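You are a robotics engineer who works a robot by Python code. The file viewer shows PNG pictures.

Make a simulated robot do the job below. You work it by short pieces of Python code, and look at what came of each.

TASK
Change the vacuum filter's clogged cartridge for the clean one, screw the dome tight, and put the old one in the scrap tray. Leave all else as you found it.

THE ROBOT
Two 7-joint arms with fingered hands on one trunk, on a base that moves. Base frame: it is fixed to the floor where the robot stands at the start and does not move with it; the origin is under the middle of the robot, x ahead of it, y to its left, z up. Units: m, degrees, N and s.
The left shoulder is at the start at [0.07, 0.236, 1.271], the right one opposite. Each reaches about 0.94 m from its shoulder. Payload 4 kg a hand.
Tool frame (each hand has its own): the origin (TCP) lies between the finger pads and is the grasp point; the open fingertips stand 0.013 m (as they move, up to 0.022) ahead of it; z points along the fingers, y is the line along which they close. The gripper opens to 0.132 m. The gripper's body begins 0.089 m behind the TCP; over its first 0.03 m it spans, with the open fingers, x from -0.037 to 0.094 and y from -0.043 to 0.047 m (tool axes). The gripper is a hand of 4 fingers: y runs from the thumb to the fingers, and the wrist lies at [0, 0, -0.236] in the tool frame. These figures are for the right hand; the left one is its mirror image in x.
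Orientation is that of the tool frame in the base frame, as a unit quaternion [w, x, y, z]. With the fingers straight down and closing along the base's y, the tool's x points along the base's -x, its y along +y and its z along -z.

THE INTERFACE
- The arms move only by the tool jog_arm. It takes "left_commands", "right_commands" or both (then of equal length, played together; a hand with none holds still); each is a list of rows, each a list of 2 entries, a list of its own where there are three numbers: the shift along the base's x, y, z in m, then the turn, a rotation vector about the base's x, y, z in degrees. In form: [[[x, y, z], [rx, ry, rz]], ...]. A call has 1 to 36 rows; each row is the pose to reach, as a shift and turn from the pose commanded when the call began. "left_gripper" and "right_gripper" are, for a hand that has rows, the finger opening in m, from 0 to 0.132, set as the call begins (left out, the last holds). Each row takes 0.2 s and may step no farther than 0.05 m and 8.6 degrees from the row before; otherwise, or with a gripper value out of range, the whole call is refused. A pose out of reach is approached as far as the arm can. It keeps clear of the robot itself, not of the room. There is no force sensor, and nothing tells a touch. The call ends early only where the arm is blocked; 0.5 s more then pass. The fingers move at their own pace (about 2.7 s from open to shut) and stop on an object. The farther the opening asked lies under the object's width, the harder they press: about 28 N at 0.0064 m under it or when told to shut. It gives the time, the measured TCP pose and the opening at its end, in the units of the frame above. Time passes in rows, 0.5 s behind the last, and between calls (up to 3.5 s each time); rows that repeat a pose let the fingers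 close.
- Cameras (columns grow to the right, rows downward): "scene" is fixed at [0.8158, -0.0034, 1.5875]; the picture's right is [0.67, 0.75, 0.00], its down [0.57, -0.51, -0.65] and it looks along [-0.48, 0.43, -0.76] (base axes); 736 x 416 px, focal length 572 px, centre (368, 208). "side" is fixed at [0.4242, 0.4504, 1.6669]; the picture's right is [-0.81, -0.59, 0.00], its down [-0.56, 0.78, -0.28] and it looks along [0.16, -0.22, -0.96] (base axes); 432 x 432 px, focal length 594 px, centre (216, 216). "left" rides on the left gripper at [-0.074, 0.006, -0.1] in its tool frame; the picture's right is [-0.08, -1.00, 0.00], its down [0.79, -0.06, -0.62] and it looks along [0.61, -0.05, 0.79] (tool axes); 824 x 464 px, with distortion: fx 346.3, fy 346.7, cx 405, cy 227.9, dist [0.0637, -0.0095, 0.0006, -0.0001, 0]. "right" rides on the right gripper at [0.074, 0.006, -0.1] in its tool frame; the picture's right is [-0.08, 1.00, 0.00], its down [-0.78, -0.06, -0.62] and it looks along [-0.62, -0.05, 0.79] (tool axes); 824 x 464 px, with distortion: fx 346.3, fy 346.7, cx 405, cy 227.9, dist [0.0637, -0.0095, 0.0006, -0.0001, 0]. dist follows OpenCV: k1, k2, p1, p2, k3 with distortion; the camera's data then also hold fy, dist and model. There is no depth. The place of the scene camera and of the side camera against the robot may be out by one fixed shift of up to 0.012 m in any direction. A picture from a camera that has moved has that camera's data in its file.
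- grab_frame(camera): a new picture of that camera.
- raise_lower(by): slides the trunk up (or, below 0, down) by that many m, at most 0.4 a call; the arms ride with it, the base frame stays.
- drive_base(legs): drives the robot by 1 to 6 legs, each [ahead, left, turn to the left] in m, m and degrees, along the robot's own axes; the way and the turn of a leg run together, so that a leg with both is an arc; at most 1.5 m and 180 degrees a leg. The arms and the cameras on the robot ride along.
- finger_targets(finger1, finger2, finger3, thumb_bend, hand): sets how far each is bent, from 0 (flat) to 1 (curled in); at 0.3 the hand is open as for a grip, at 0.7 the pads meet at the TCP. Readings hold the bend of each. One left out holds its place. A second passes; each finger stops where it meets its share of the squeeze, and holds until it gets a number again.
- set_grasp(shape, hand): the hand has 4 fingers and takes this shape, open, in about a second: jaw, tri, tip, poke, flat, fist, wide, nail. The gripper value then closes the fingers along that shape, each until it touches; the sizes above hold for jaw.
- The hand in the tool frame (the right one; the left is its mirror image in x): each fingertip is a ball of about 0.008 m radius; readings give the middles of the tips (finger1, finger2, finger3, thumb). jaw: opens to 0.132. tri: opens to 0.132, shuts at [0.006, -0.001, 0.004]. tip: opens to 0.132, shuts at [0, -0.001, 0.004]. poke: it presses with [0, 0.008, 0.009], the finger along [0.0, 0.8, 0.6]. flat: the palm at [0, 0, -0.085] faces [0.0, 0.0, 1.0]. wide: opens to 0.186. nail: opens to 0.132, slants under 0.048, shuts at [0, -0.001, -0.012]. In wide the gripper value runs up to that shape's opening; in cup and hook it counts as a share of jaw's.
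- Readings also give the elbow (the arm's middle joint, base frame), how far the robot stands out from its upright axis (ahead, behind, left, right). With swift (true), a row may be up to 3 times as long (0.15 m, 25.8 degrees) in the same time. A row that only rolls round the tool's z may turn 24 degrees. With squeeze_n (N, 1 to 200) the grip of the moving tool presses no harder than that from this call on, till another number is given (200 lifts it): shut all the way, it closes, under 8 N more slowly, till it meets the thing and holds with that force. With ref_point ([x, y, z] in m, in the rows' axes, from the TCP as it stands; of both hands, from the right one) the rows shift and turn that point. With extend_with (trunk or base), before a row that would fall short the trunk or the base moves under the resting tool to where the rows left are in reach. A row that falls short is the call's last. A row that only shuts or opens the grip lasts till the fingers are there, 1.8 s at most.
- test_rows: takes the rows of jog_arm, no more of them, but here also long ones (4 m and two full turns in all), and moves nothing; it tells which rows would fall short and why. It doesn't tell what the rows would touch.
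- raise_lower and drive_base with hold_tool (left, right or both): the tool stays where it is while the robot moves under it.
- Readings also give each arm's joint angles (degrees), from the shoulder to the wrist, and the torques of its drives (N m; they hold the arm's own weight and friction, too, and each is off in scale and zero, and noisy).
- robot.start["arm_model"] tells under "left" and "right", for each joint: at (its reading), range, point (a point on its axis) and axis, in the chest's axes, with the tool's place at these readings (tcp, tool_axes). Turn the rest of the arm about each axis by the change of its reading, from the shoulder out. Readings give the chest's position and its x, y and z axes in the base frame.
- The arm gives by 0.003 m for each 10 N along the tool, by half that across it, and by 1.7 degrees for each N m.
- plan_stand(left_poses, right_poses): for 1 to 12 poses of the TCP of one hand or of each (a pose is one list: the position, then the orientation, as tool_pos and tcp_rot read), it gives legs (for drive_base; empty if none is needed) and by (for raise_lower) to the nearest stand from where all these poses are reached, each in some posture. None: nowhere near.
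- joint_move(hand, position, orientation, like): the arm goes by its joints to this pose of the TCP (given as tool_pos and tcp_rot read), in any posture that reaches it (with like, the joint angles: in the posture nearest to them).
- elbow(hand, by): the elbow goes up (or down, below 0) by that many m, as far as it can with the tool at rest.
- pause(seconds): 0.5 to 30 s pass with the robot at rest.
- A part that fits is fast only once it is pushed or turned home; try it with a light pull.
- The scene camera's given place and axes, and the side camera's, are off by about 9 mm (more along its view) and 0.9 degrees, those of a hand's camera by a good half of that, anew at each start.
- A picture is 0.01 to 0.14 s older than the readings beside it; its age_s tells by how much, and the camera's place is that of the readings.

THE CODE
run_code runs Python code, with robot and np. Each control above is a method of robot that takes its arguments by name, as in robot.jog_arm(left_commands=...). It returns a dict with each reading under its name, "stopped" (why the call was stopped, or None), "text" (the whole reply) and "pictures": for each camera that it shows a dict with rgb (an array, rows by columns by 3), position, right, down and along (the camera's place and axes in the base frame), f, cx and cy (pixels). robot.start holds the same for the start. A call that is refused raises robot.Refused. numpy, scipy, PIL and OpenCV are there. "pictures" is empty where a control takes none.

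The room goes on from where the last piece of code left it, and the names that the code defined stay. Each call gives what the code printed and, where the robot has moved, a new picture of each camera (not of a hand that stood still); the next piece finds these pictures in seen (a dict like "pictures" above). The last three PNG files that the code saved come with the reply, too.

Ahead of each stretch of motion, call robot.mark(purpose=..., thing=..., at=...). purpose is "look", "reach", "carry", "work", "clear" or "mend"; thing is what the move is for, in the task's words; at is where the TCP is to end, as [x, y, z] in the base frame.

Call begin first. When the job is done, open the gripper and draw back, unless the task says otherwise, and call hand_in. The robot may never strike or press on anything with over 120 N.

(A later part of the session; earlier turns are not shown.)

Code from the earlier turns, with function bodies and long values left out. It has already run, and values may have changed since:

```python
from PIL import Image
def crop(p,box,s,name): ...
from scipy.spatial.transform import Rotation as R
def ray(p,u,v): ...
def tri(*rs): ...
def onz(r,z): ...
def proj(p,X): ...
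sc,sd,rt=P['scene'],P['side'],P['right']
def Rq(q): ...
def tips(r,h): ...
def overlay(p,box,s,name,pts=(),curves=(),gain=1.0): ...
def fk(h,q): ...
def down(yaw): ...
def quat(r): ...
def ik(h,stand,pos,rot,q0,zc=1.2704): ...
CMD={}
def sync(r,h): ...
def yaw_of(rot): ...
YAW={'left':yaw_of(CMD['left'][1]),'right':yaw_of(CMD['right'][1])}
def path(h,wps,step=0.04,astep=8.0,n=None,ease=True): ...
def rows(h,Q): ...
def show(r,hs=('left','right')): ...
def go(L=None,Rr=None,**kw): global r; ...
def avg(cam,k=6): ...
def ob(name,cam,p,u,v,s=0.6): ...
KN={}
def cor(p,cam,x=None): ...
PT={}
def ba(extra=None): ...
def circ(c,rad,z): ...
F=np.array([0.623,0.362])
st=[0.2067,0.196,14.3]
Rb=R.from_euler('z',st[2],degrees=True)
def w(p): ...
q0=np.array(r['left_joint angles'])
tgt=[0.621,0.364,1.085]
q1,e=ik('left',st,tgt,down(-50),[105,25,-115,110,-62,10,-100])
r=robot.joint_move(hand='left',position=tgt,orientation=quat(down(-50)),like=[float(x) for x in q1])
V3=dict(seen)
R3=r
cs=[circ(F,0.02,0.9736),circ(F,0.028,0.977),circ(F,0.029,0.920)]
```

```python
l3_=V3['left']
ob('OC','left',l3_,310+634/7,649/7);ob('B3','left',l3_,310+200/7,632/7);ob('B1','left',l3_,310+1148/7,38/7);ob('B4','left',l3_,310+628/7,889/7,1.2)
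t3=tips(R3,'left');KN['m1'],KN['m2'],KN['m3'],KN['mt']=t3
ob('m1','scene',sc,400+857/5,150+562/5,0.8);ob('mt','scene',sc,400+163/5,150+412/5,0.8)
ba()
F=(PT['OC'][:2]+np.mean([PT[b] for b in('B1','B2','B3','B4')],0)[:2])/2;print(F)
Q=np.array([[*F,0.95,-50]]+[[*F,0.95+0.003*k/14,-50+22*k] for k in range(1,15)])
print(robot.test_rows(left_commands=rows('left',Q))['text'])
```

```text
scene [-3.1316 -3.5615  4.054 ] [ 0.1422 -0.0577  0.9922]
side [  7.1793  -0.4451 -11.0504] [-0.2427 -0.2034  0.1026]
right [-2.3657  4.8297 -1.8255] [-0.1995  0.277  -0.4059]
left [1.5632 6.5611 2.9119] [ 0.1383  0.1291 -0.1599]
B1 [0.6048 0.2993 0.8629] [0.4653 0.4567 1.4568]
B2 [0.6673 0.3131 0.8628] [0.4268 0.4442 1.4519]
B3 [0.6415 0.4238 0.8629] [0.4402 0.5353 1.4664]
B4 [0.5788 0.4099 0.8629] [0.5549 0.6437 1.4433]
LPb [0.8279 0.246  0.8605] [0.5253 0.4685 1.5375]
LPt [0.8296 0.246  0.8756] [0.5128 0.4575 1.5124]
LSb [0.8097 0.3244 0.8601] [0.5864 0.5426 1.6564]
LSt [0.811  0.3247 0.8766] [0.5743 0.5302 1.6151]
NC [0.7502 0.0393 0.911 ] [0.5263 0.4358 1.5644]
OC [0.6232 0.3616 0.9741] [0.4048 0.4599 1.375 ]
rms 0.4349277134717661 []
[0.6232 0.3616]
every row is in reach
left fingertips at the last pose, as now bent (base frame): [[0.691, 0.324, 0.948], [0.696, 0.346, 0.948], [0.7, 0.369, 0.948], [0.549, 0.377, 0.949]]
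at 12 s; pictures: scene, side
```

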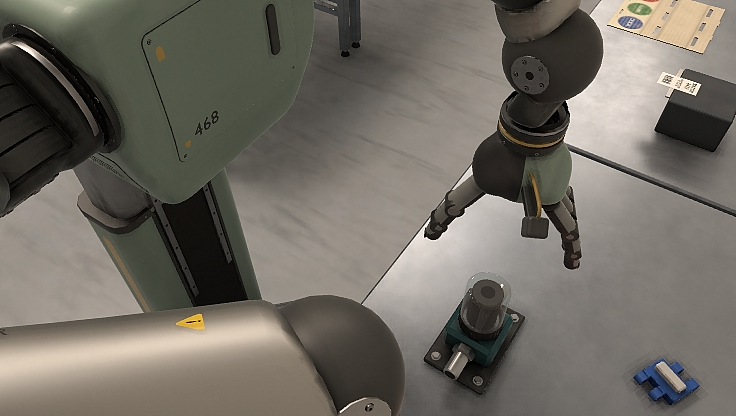

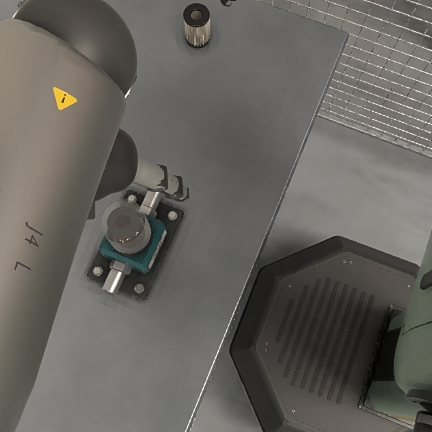

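```python
Q=path('left',[[*F,1.02,-53],[*F,0.945,-56]],step=0.03)
go(L=Q,left_gripper=0.08); show(r,('left',))
pre=r
if not r['stopped'] and np.linalg.norm(np.array(r['left_tool_pos'])-CMD['left'][0])<0.002:
    go(L=np.array([[*F,0.945,-56]]),left_gripper=0.0); show(r,('left',))
```

```text
t 13.3 stopped None
left [0.6251, 0.3613, 0.9445] yaw -56.2 z [-0.005  0.003 -1.   ] w 0.0835 cmd [0.6232 0.3616 0.945 ] -56.0
   q [115.3, 14.6, -122.8, 114.7, -57.0, 12.0, -153.9] tau [15.89, 0.69, 6.01, -1.28, -0.06, -0.04, -0.03]
   tips [[-0.0233, 0.0481, 0.0048], [0.0001, 0.0485, 0.0045], [0.0226, 0.0479, 0.005], [-0.0001, -0.0529, 0.0042]]
at 13 s; pictures: scene, left, side
```

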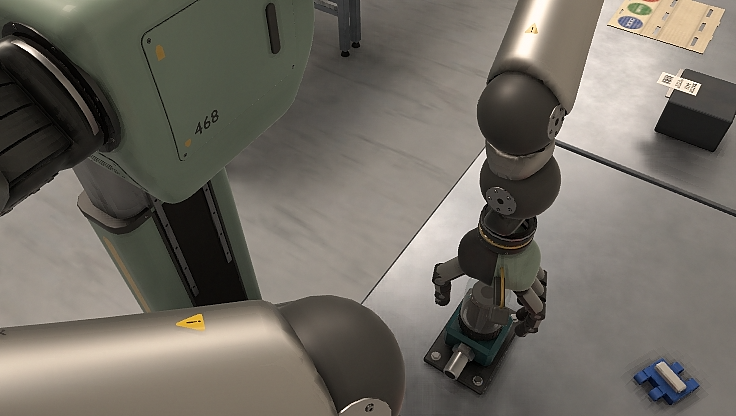

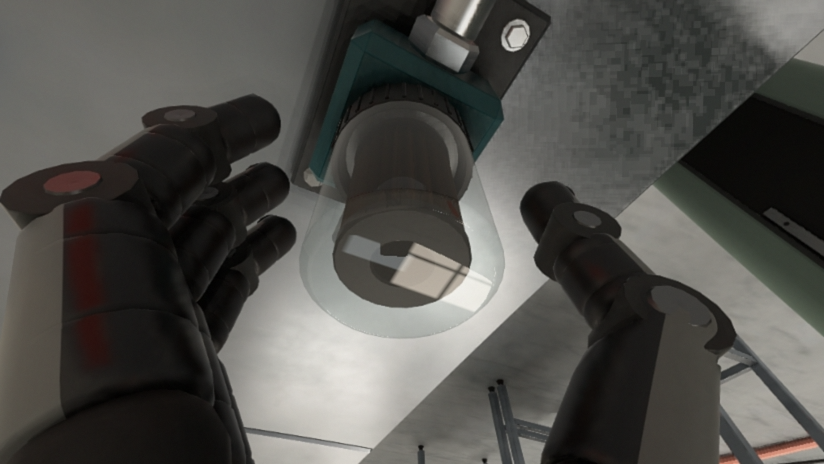

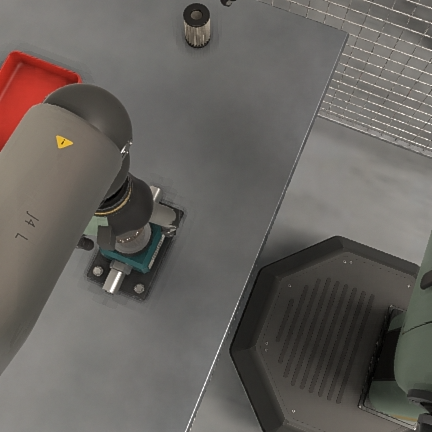

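```python
g=robot.grab_frame(camera='left');print(g['text'][:600])
l4_=g['pictures']['left']
cs=[circ(F,0.02,0.974),circ(F,0.009,0.974),circ(F,0.028,0.977),circ(F,0.029,0.920)]
overlay(cor(l4_,'left'),(280,0,560,350),4,'a.png',curves=cs,pts=[(PT[b],0.005) for b in('B1','B2','B3','B4')],gain=1.6)
g2=robot.grab_frame(camera='right');r4_=g2['pictures']['right']
overlay(cor(r4_,'right'),(370,285,550,464),6,'b.png',pts=[(x,0.008) for x in tips(r,'left')],gain=1.3)
```

```text
taken
at 13 s; pictures: a.png, b.png
```

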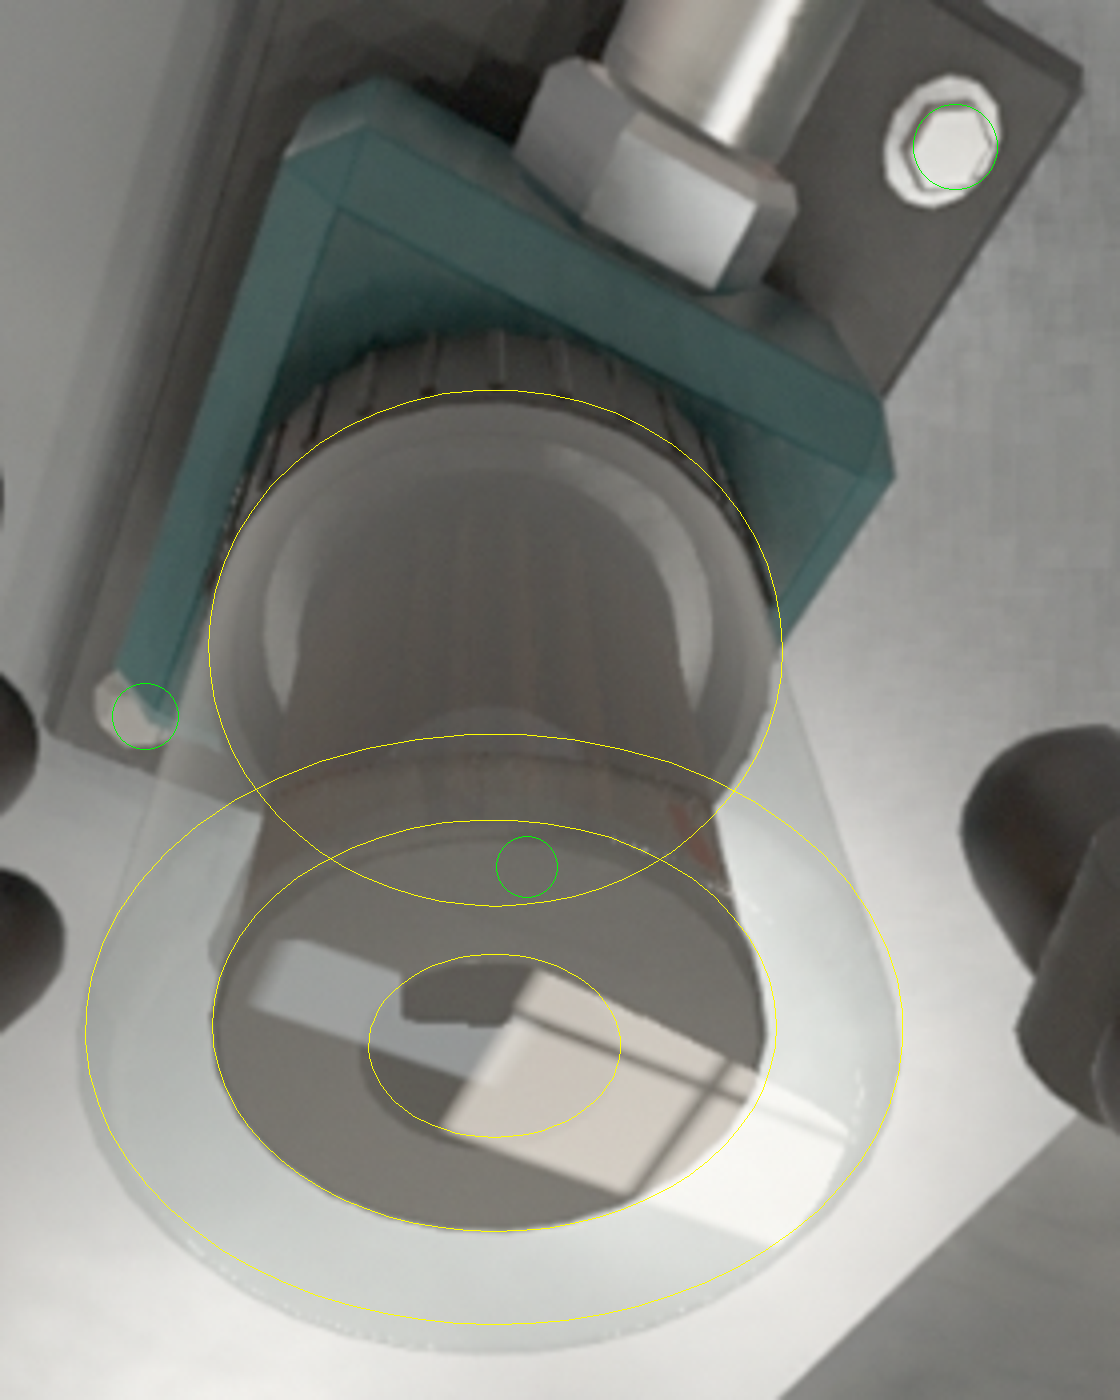

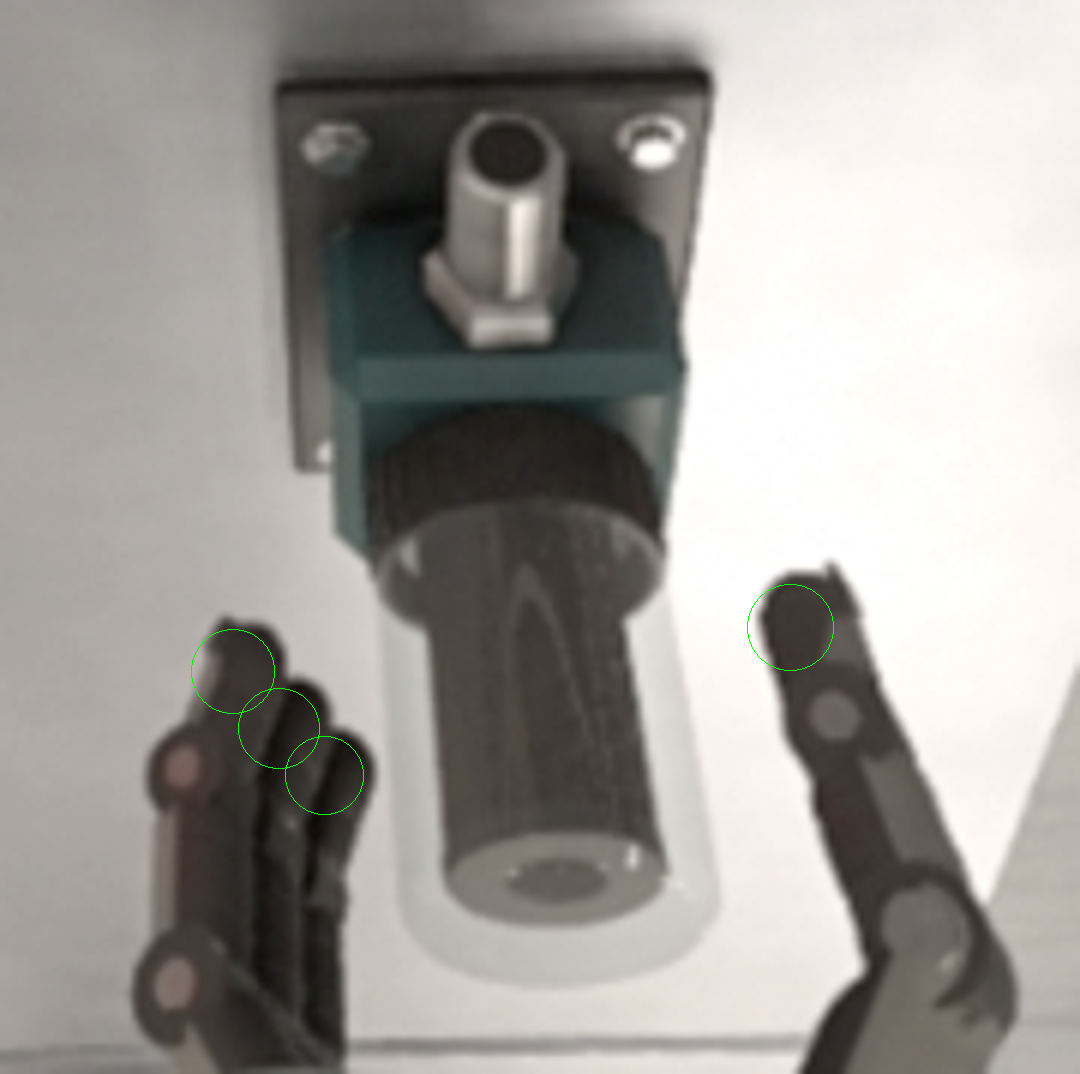

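```python
print(g.keys())
REF_R=r4_; REF_L=l4_
go(L=np.array([[*F,0.945,-56]]),left_gripper=0.0); show(r,('left',));print(r['left_bend'])
G0=r;VG0=dict(seen) if False else r['pictures']
```

```text
dict_keys(['stopped', 'text', 'taken', 'pictures'])
t 15.2 stopped None
left [0.6251, 0.3619, 0.9454] yaw -56.2 z [-0.004  0.002 -1.   ] w 0.0479 cmd [0.6232 0.3616 0.945 ] -56.0
   q [115.4, 14.7, -122.8, 114.8, -57.0, 11.9, -153.9] tau [14.66, -0.11, 6.0, -0.9, 0.02, 0.17, 0.04]
   tips [[-0.023, 0.027, 0.006], [0.0005, 0.0348, 0.0051], [0.0226, 0.0265, 0.0066], [0.0003, -0.0365, 0.0036]]
[0.59, 0.54, 0.59, 0.53]
at 15 s; pictures: scene, left, side
```

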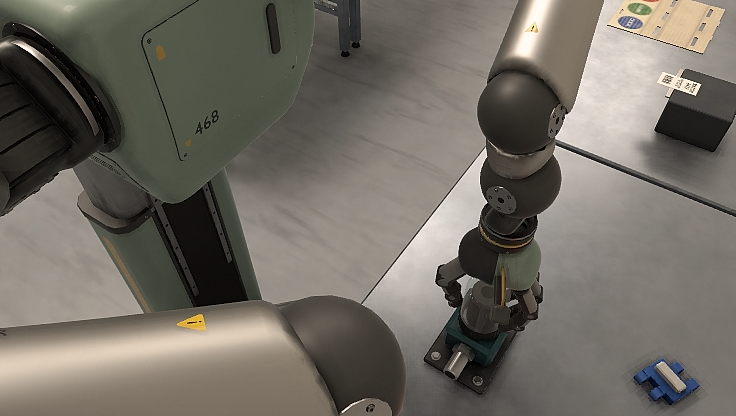

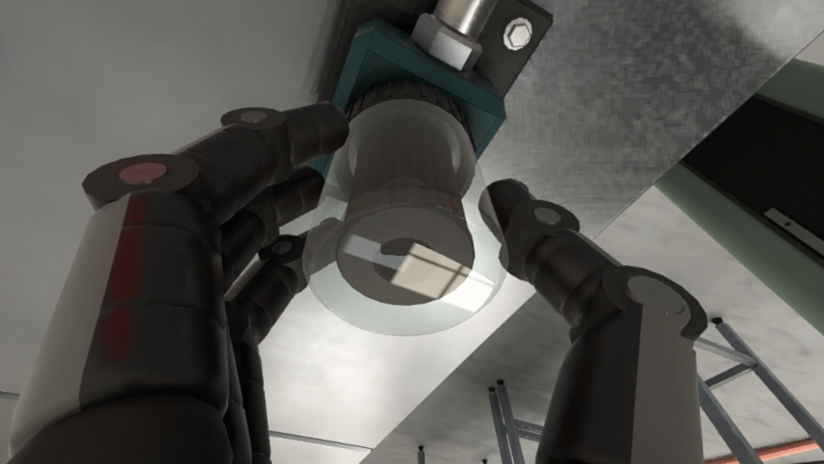

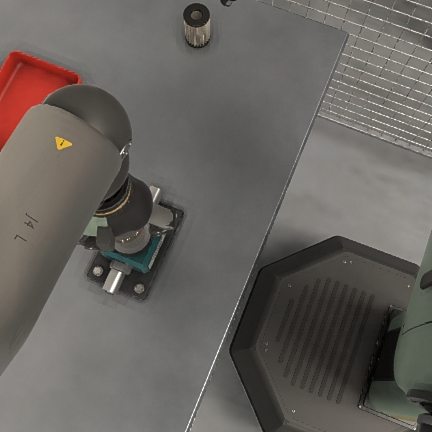

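```python
robot.mark(purpose="work",thing="dome",at=[0.623,0.362,0.948])
def turn(y1,z1,rate=20,first=(6,12),last=(10,),xy=None):
    y0=YAW['left'];z0=CMD['left'][0][2];sgn=np.sign(y1-y0);tot=abs(y1-y0)
    mid=tot-sum(first)-sum(last);k=max(1,int(np.ceil(mid/rate)))
    d=list(first)+[mid/k]*k+list(last);c=np.cumsum(d)
    xy0=CMD['left'][0][:2]; xy=xy0 if xy is None else np.array(xy)
    return np.array([[*(xy0+(xy-xy0)*x/tot),z0+(z1-z0)*x/tot,y0+sgn*x] for x in c])
Q=turn(34,0.9458,rate=16,first=(5,8,12));print(Q[:,3])
go(L=Q);show(r,('left',))
def pair(ps,box,s,name,gain=1.6):
    ims=[overlay(p,box,s,name,gain=gain) for p in ps]
    im=Image.new('RGB',(sum(i.width for i in ims),ims[0].height));x=0
    for i in ims: im.paste(i,(x,0));x+=i.width
    im.save(name)
pair([VG0['left'],r['pictures']['left']],(320,50,500,200),4,'a.png',gain=2)
rr=robot.grab_frame(camera='right')['pictures']['right']
pair([REF_R,rr],(410,330,510,460),7,'b.png')
```

```text
[-51.   -43.   -31.   -17.25  -3.5   10.25  24.    34.  ]
t 17.2 stopped None
left [0.6246, 0.3618, 0.9454] yaw 34.3 z [ 0.     0.006 -1.   ] w 0.046 cmd [0.6232 0.3616 0.9458] 34.0
   q [108.6, 18.2, -114.0, 114.1, -66.7, 8.8, -65.9] tau [16.09, 0.13, 7.1, -0.5, -0.64, 0.52, 0.03]
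   tips [[-0.023, 0.026, 0.0054], [0.0005, 0.0348, 0.0051], [0.0227, 0.0249, 0.0051], [-0.0003, -0.0353, 0.003]]
Traceback (most recent call last):
  File "code20", line 16, in <module>
    pair([VG0['left'],r['pictures']['left']],(320,50,500,200),4,'a.png',gain=2)
          ~~~^^^^^^^^
KeyError: 'left'
at 17 s; pictures: scene, left, side
```

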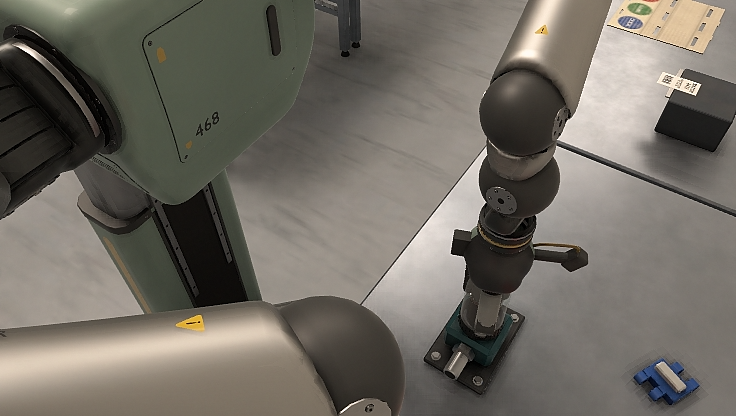

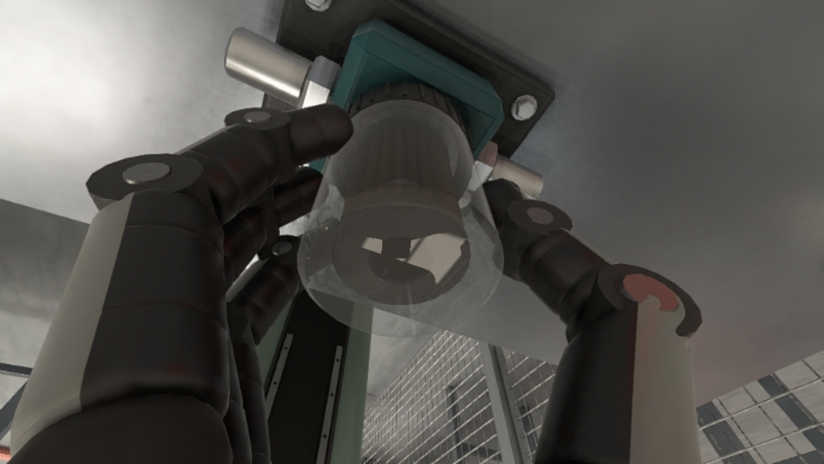

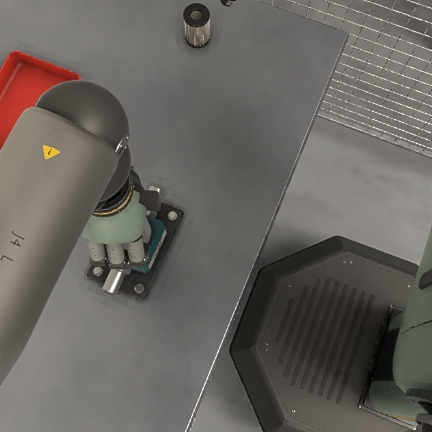

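```python
V5=dict(seen)
pair([REF_L,V5['left']],(320,50,500,200),4,'a.png',gain=2)
rr=robot.grab_frame(camera='right')['pictures']['right']
pair([REF_R,rr],(410,330,510,460),7,'b.png')
print(rr['position'],REF_R['position'],rr['along'],REF_R['along'])
def prof(p,u0,u1,v0,v1): return p['rgb'][v0:v1,u0:u1].astype(float).mean((1,2)).round(0)
print(prof(REF_R,455,468,440,455));print(prof(rr,455,468,440,455))
print(prof(REF_R,452,460,346,376));print(prof(rr,452,460,346,376))
```

```text
[ 0.7499 -0.0267  1.1279] [ 0.7497 -0.0265  1.1281] [-0.104   0.6114 -0.7844] [-0.1034  0.6114 -0.7845]
[175. 178. 176. 176. 176. 175. 176. 174. 175. 186. 202. 204. 203. 201.
 200.]
[126. 129. 129. 128. 128. 127. 126. 124. 123. 122. 126. 127. 124. 122.
 121.]
[51. 50. 48. 47. 45. 31. 15. 16. 16. 17. 17. 18. 19. 21. 21. 22. 22. 22.
 23. 22. 23. 25. 31. 37. 37. 36. 37. 37. 38. 40.]
[53. 51. 49. 48. 46. 34. 15. 12. 16. 16. 17. 17. 19. 20. 20. 20. 20. 20.
 20. 21. 20. 22. 29. 37. 38. 36. 36. 36. 37. 38.]
at 17 s; pictures: a.png, b.png
```

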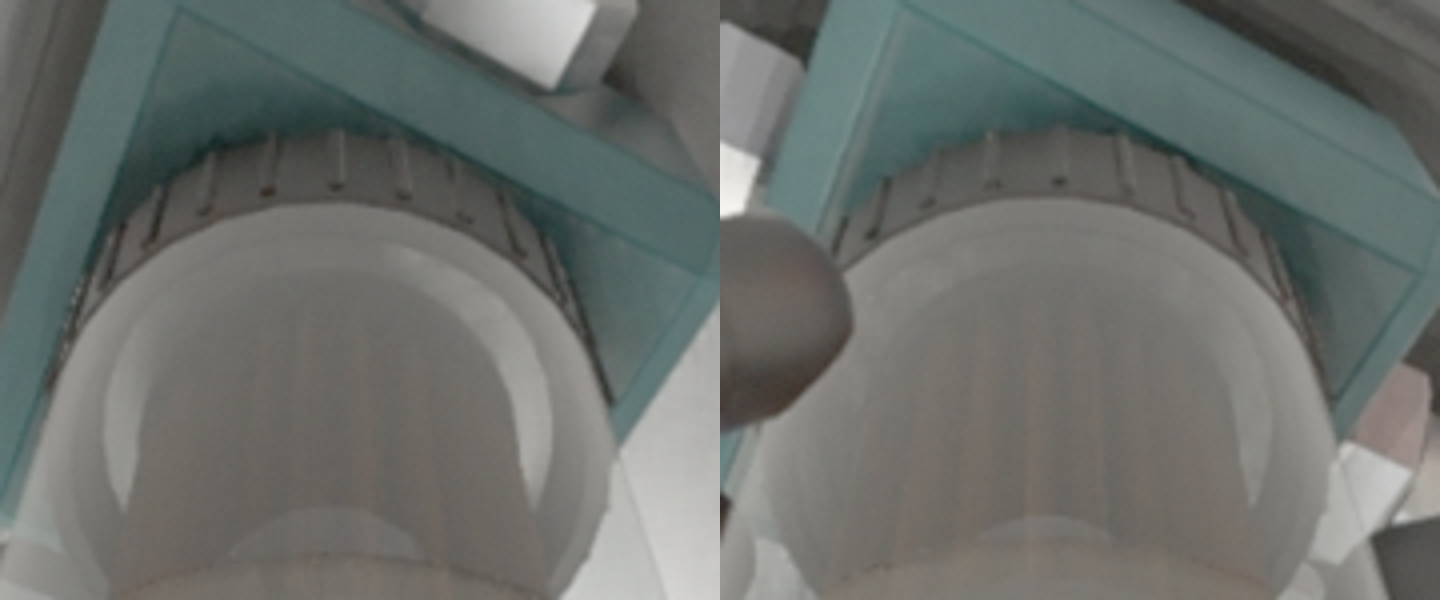

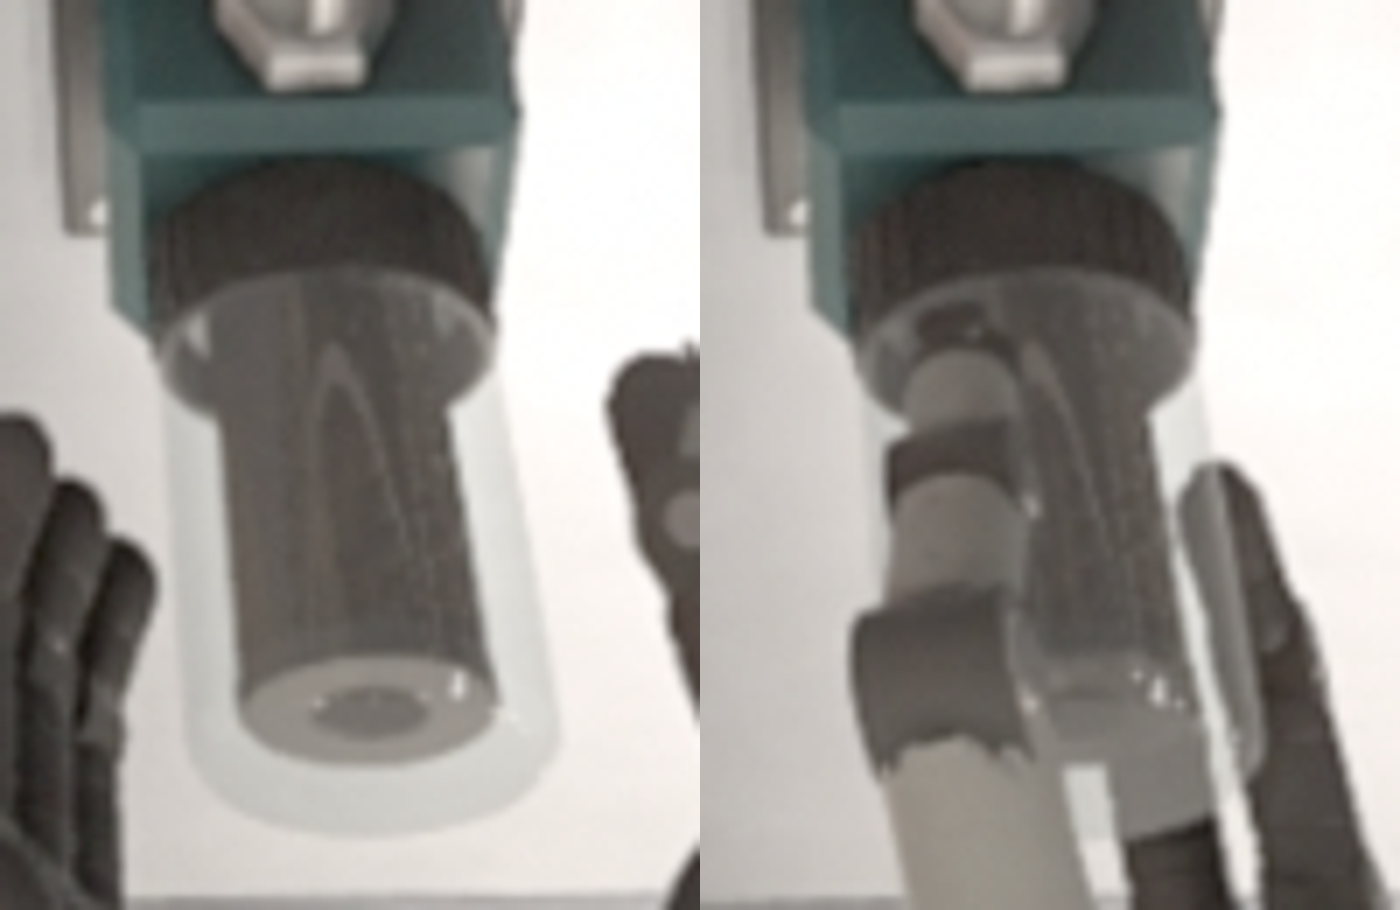

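```python
Q=turn(266.5,0.948,rate=22,first=(12,),last=(12,));print(Q[:,3])
go(L=Q);show(r,('left',))
l6=robot.grab_frame(camera='left')['pictures']['left']
pair([REF_L,l6],(320,50,500,200),4,'a.png',gain=2)
rr=robot.grab_frame(camera='right')['pictures']['right']
pair([REF_R,rr],(410,330,510,460),7,'b.png')
print(prof(REF_R,452,460,346,376));print(prof(rr,452,460,346,376))
```

```text
[ 46.    66.85  87.7  108.55 129.4  150.25 171.1  191.95 212.8  233.65
 254.5  266.5 ]
t 20.0 stopped None
left [0.6233, 0.362, 0.9462] yaw -93.7 z [ 0.006 -0.003 -1.   ] w 0.0456 cmd [0.6232 0.3616 0.948 ] 266.5
   q [105.5, 19.6, -110.1, 114.0, -70.5, 7.1, 165.3] tau [17.06, -0.64, 8.33, -0.24, 0.1, 0.32, 0.05]
   tips [[-0.0238, 0.0245, 0.0049], [0.0005, 0.0348, 0.0051], [0.0227, 0.0249, 0.0051], [-0.0003, -0.0353, 0.003]]
[51. 50. 48. 47. 45. 31. 15. 16. 16. 17. 17. 18. 19. 21. 21. 22. 22. 22.
 23. 22. 23. 25. 31. 37. 37. 36. 37. 37. 38. 40.]
[49. 47. 46. 45. 43. 33. 17. 12. 14. 14. 15. 16. 16. 17. 18. 17. 18. 18.
 19. 18. 18. 19. 21. 27. 33. 33. 33. 33. 33. 33.]
at 20 s; pictures: scene, left, side, a.png, b.png
```

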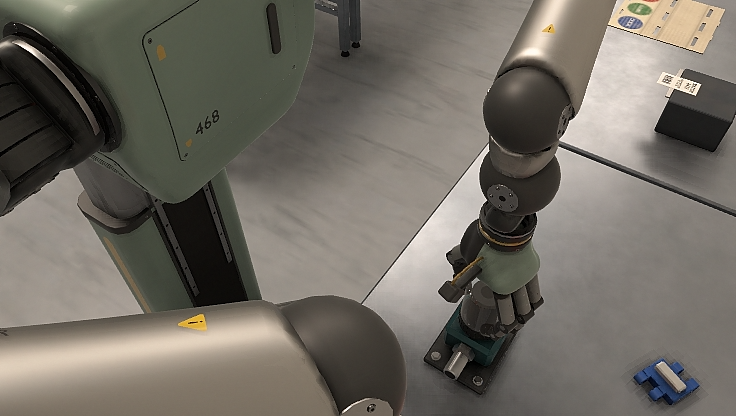

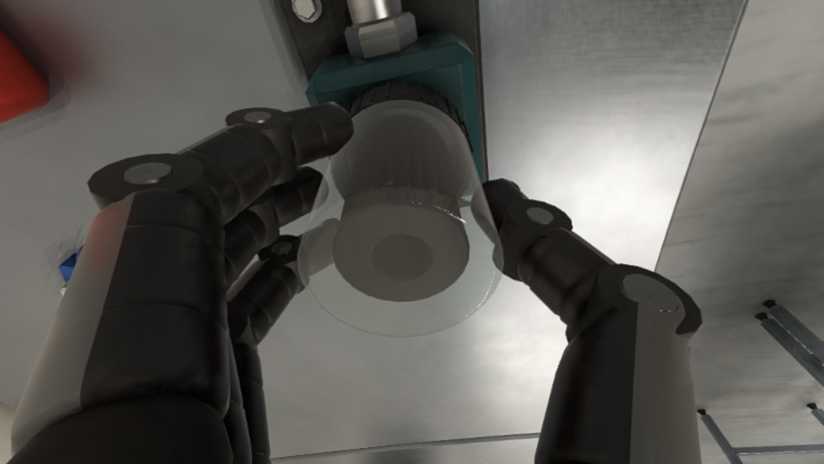

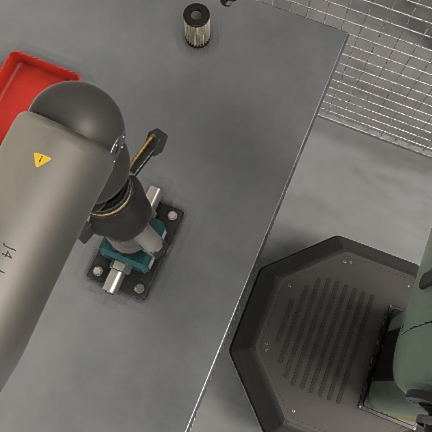

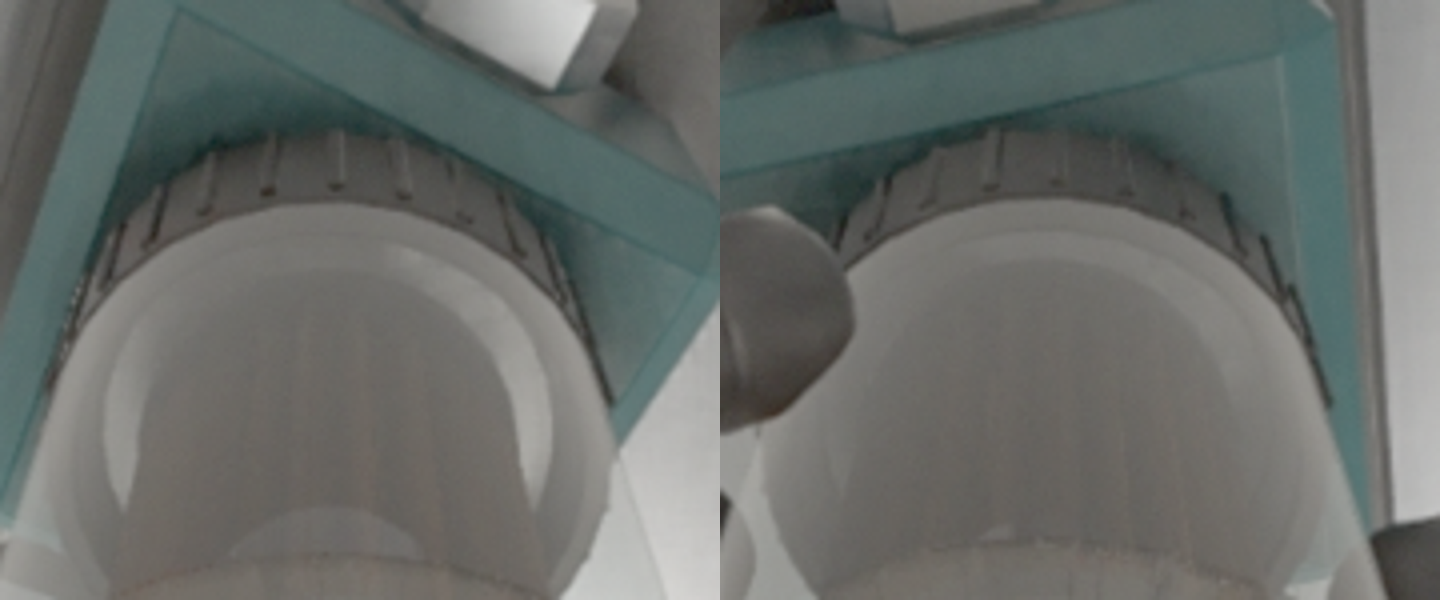

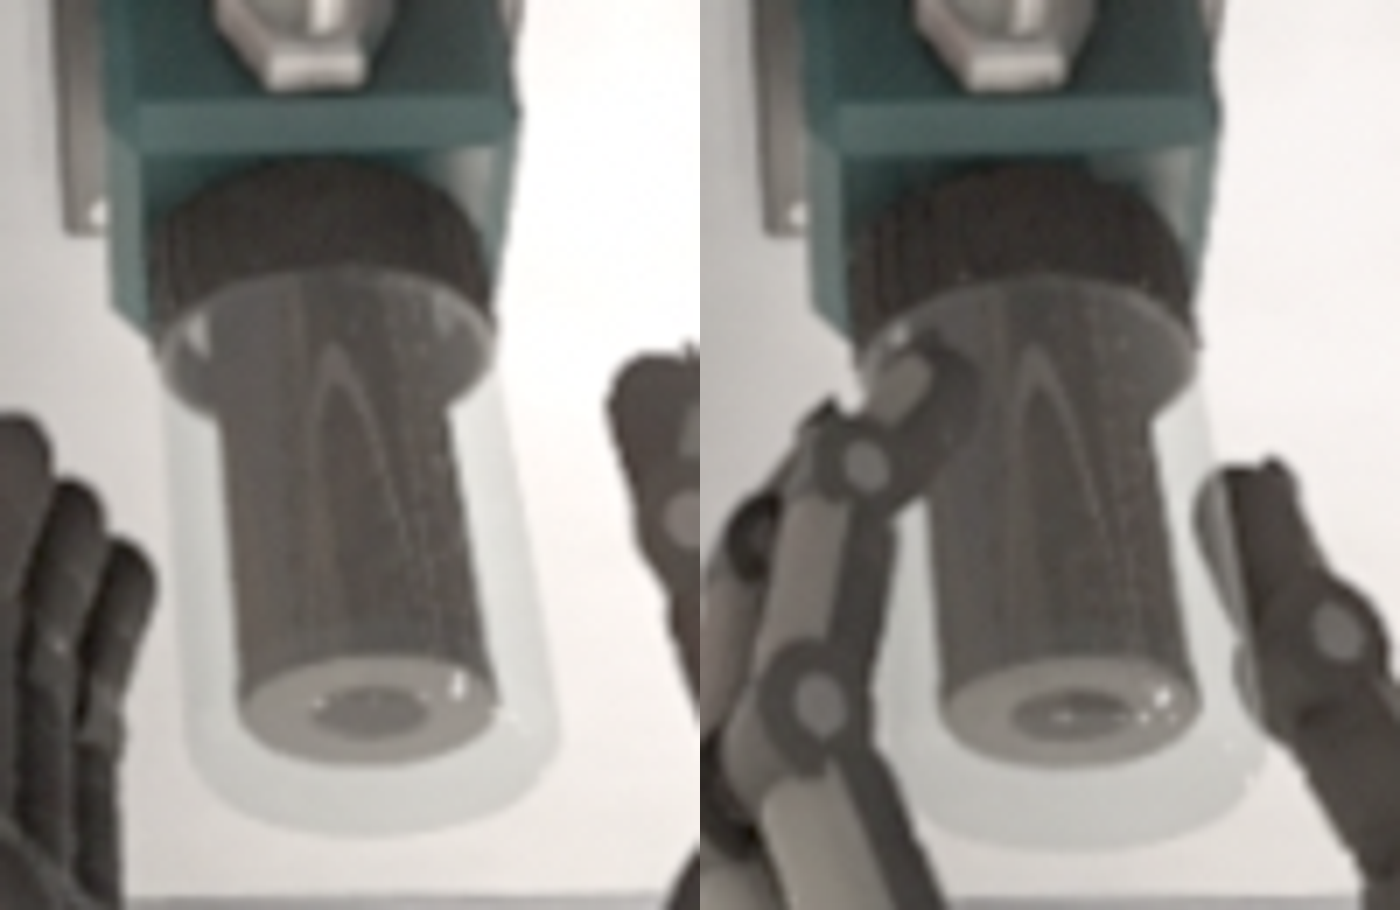

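```python
def hold(h='left',k=1): return np.array([[*CMD[h][0],YAW[h]]]*k)
Q=np.vstack([hold(),turn(-63.5,0.946,rate=23.5,first=(14,),last=(14,))]);print(Q[:,3])
go(L=Q,left_gripper=0.074);show(r,('left',))
l7=robot.grab_frame(camera='left')['pictures']['left']
rr=robot.grab_frame(camera='right')['pictures']['right']
pair([REF_R,rr],(410,330,510,460),7,'b.png')
print(prof(REF_R,455,468,440,455));print(prof(rr,455,468,440,455))
print(prof(REF_R,452,460,346,376));print(prof(rr,452,460,346,376))
```

```text
[266.5    252.5    229.2692 206.0385 182.8077 159.5769 136.3462 113.1154
  89.8846  66.6538  43.4231  20.1923  -3.0385 -26.2692 -49.5    -63.5   ]
t 24.6 stopped None
left [0.6222, 0.3614, 0.9468] yaw -63.8 z [ 0.     0.004 -1.   ] w 0.0744 cmd [0.6232 0.3616 0.946 ] -63.5
   q [122.1, 10.2, -130.8, 116.1, -46.9, 14.7, -158.0] tau [15.5, 0.58, 4.62, -2.33, 0.01, 0.13, 0.03]
   tips [[-0.0225, 0.0454, 0.0053], [-0.0001, 0.0446, 0.0043], [0.0228, 0.0447, 0.0054], [0.0007, -0.0468, 0.0042]]
[175. 178. 176. 176. 176. 175. 176. 174. 175. 186. 202. 204. 203. 201.
 200.]
[173. 176. 175. 174. 174. 174. 173. 173. 173. 171. 172. 186. 199. 199.
 198.]
[51. 50. 48. 47. 45. 31. 15. 16. 16. 17. 17. 18. 19. 21. 21. 22. 22. 22.
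 23. 22. 23. 25. 31. 37. 37. 36. 37. 37. 38. 40.]
[51. 50. 49. 48. 46. 33. 17. 14. 16. 16. 17. 17. 18. 18. 19. 20. 19. 19.
 19. 20. 21. 22. 23. 31. 38. 37. 36. 36. 36. 37.]
at 25 s; pictures: scene, left, side, b.png
```

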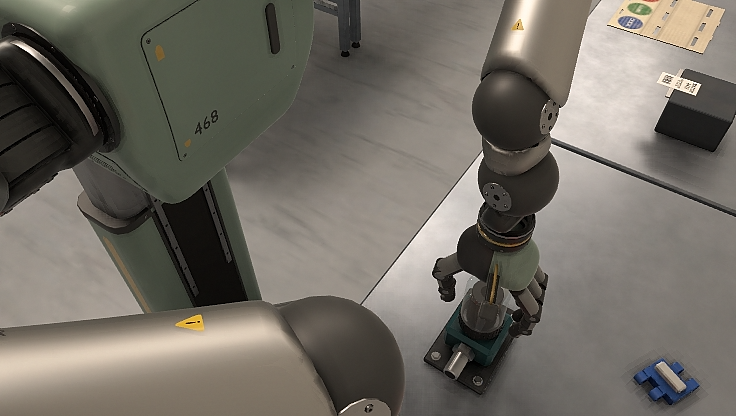

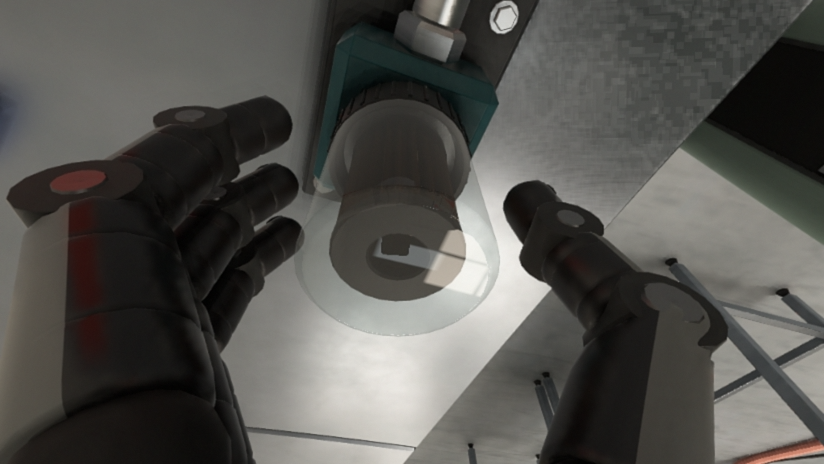

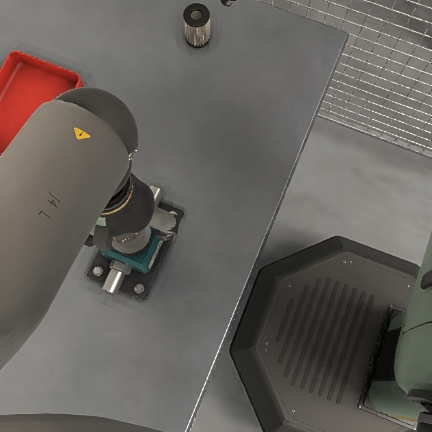

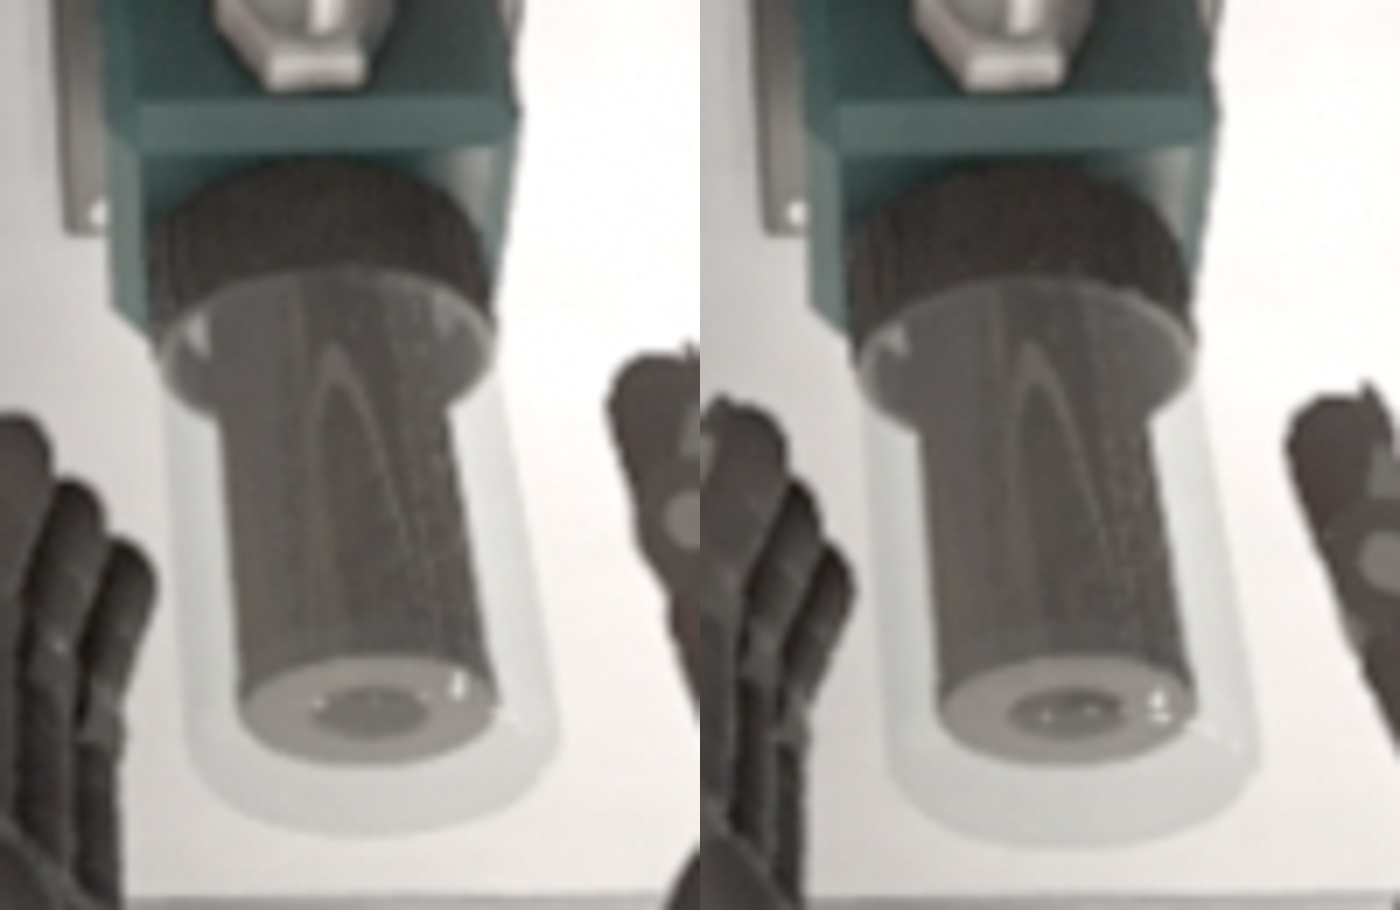

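```python
Q=np.vstack([hold(),turn(266.5,0.951,rate=23.5,first=(14,),last=(14,))])
go(L=Q,left_gripper=0.0);show(r,('left',))
l8=robot.grab_frame(camera='left')['pictures']['left']
pair([l7,l8],(320,50,500,200),4,'a.png',gain=2)
rr=robot.grab_frame(camera='right')['pictures']['right']
pair([REF_R,rr],(410,330,510,460),7,'b.png')
print(prof(REF_R,455,468,440,458));print(prof(rr,455,468,440,458))
print(prof(REF_R,452,460,346,378));print(prof(rr,452,460,346,378))
```

```text
t 29.1 stopped None
left [0.6224, 0.3612, 0.9486] yaw -93.3 z [-0.004 -0.001 -1.   ] w 0.046 cmd [0.6232 0.3616 0.951 ] 266.5
   q [105.5, 19.7, -109.5, 113.9, -71.2, 7.6, 165.3] tau [16.63, 0.26, 8.07, 0.3, -0.5, 0.49, 0.07]
   tips [[-0.0227, 0.0259, 0.0051], [0.0001, 0.0343, 0.0041], [0.0231, 0.0267, 0.0055], [-0.0001, -0.0334, 0.0028]]
[175. 178. 176. 176. 176. 175. 176. 174. 175. 186. 202. 204. 203. 201.
 200. 200. 197. 175.]
[175. 177. 175. 175. 175. 174. 174. 174. 174. 173. 172. 170. 173. 194.
 199. 198. 195. 173.]
[51. 50. 48. 47. 45. 31. 15. 16. 16. 17. 17. 18. 19. 21. 21. 22. 22. 22.
 23. 22. 23. 25. 31. 37. 37. 36. 37. 37. 38. 40. 40. 40.]
[52. 51. 50. 48. 46. 30. 19. 27. 36. 26. 18. 18. 19. 19. 19. 20. 20. 20.
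 21. 21. 21. 22. 22. 23. 28. 35. 37. 36. 37. 37. 37. 37.]
at 29 s; pictures: scene, left, side, a.png, b.png
```

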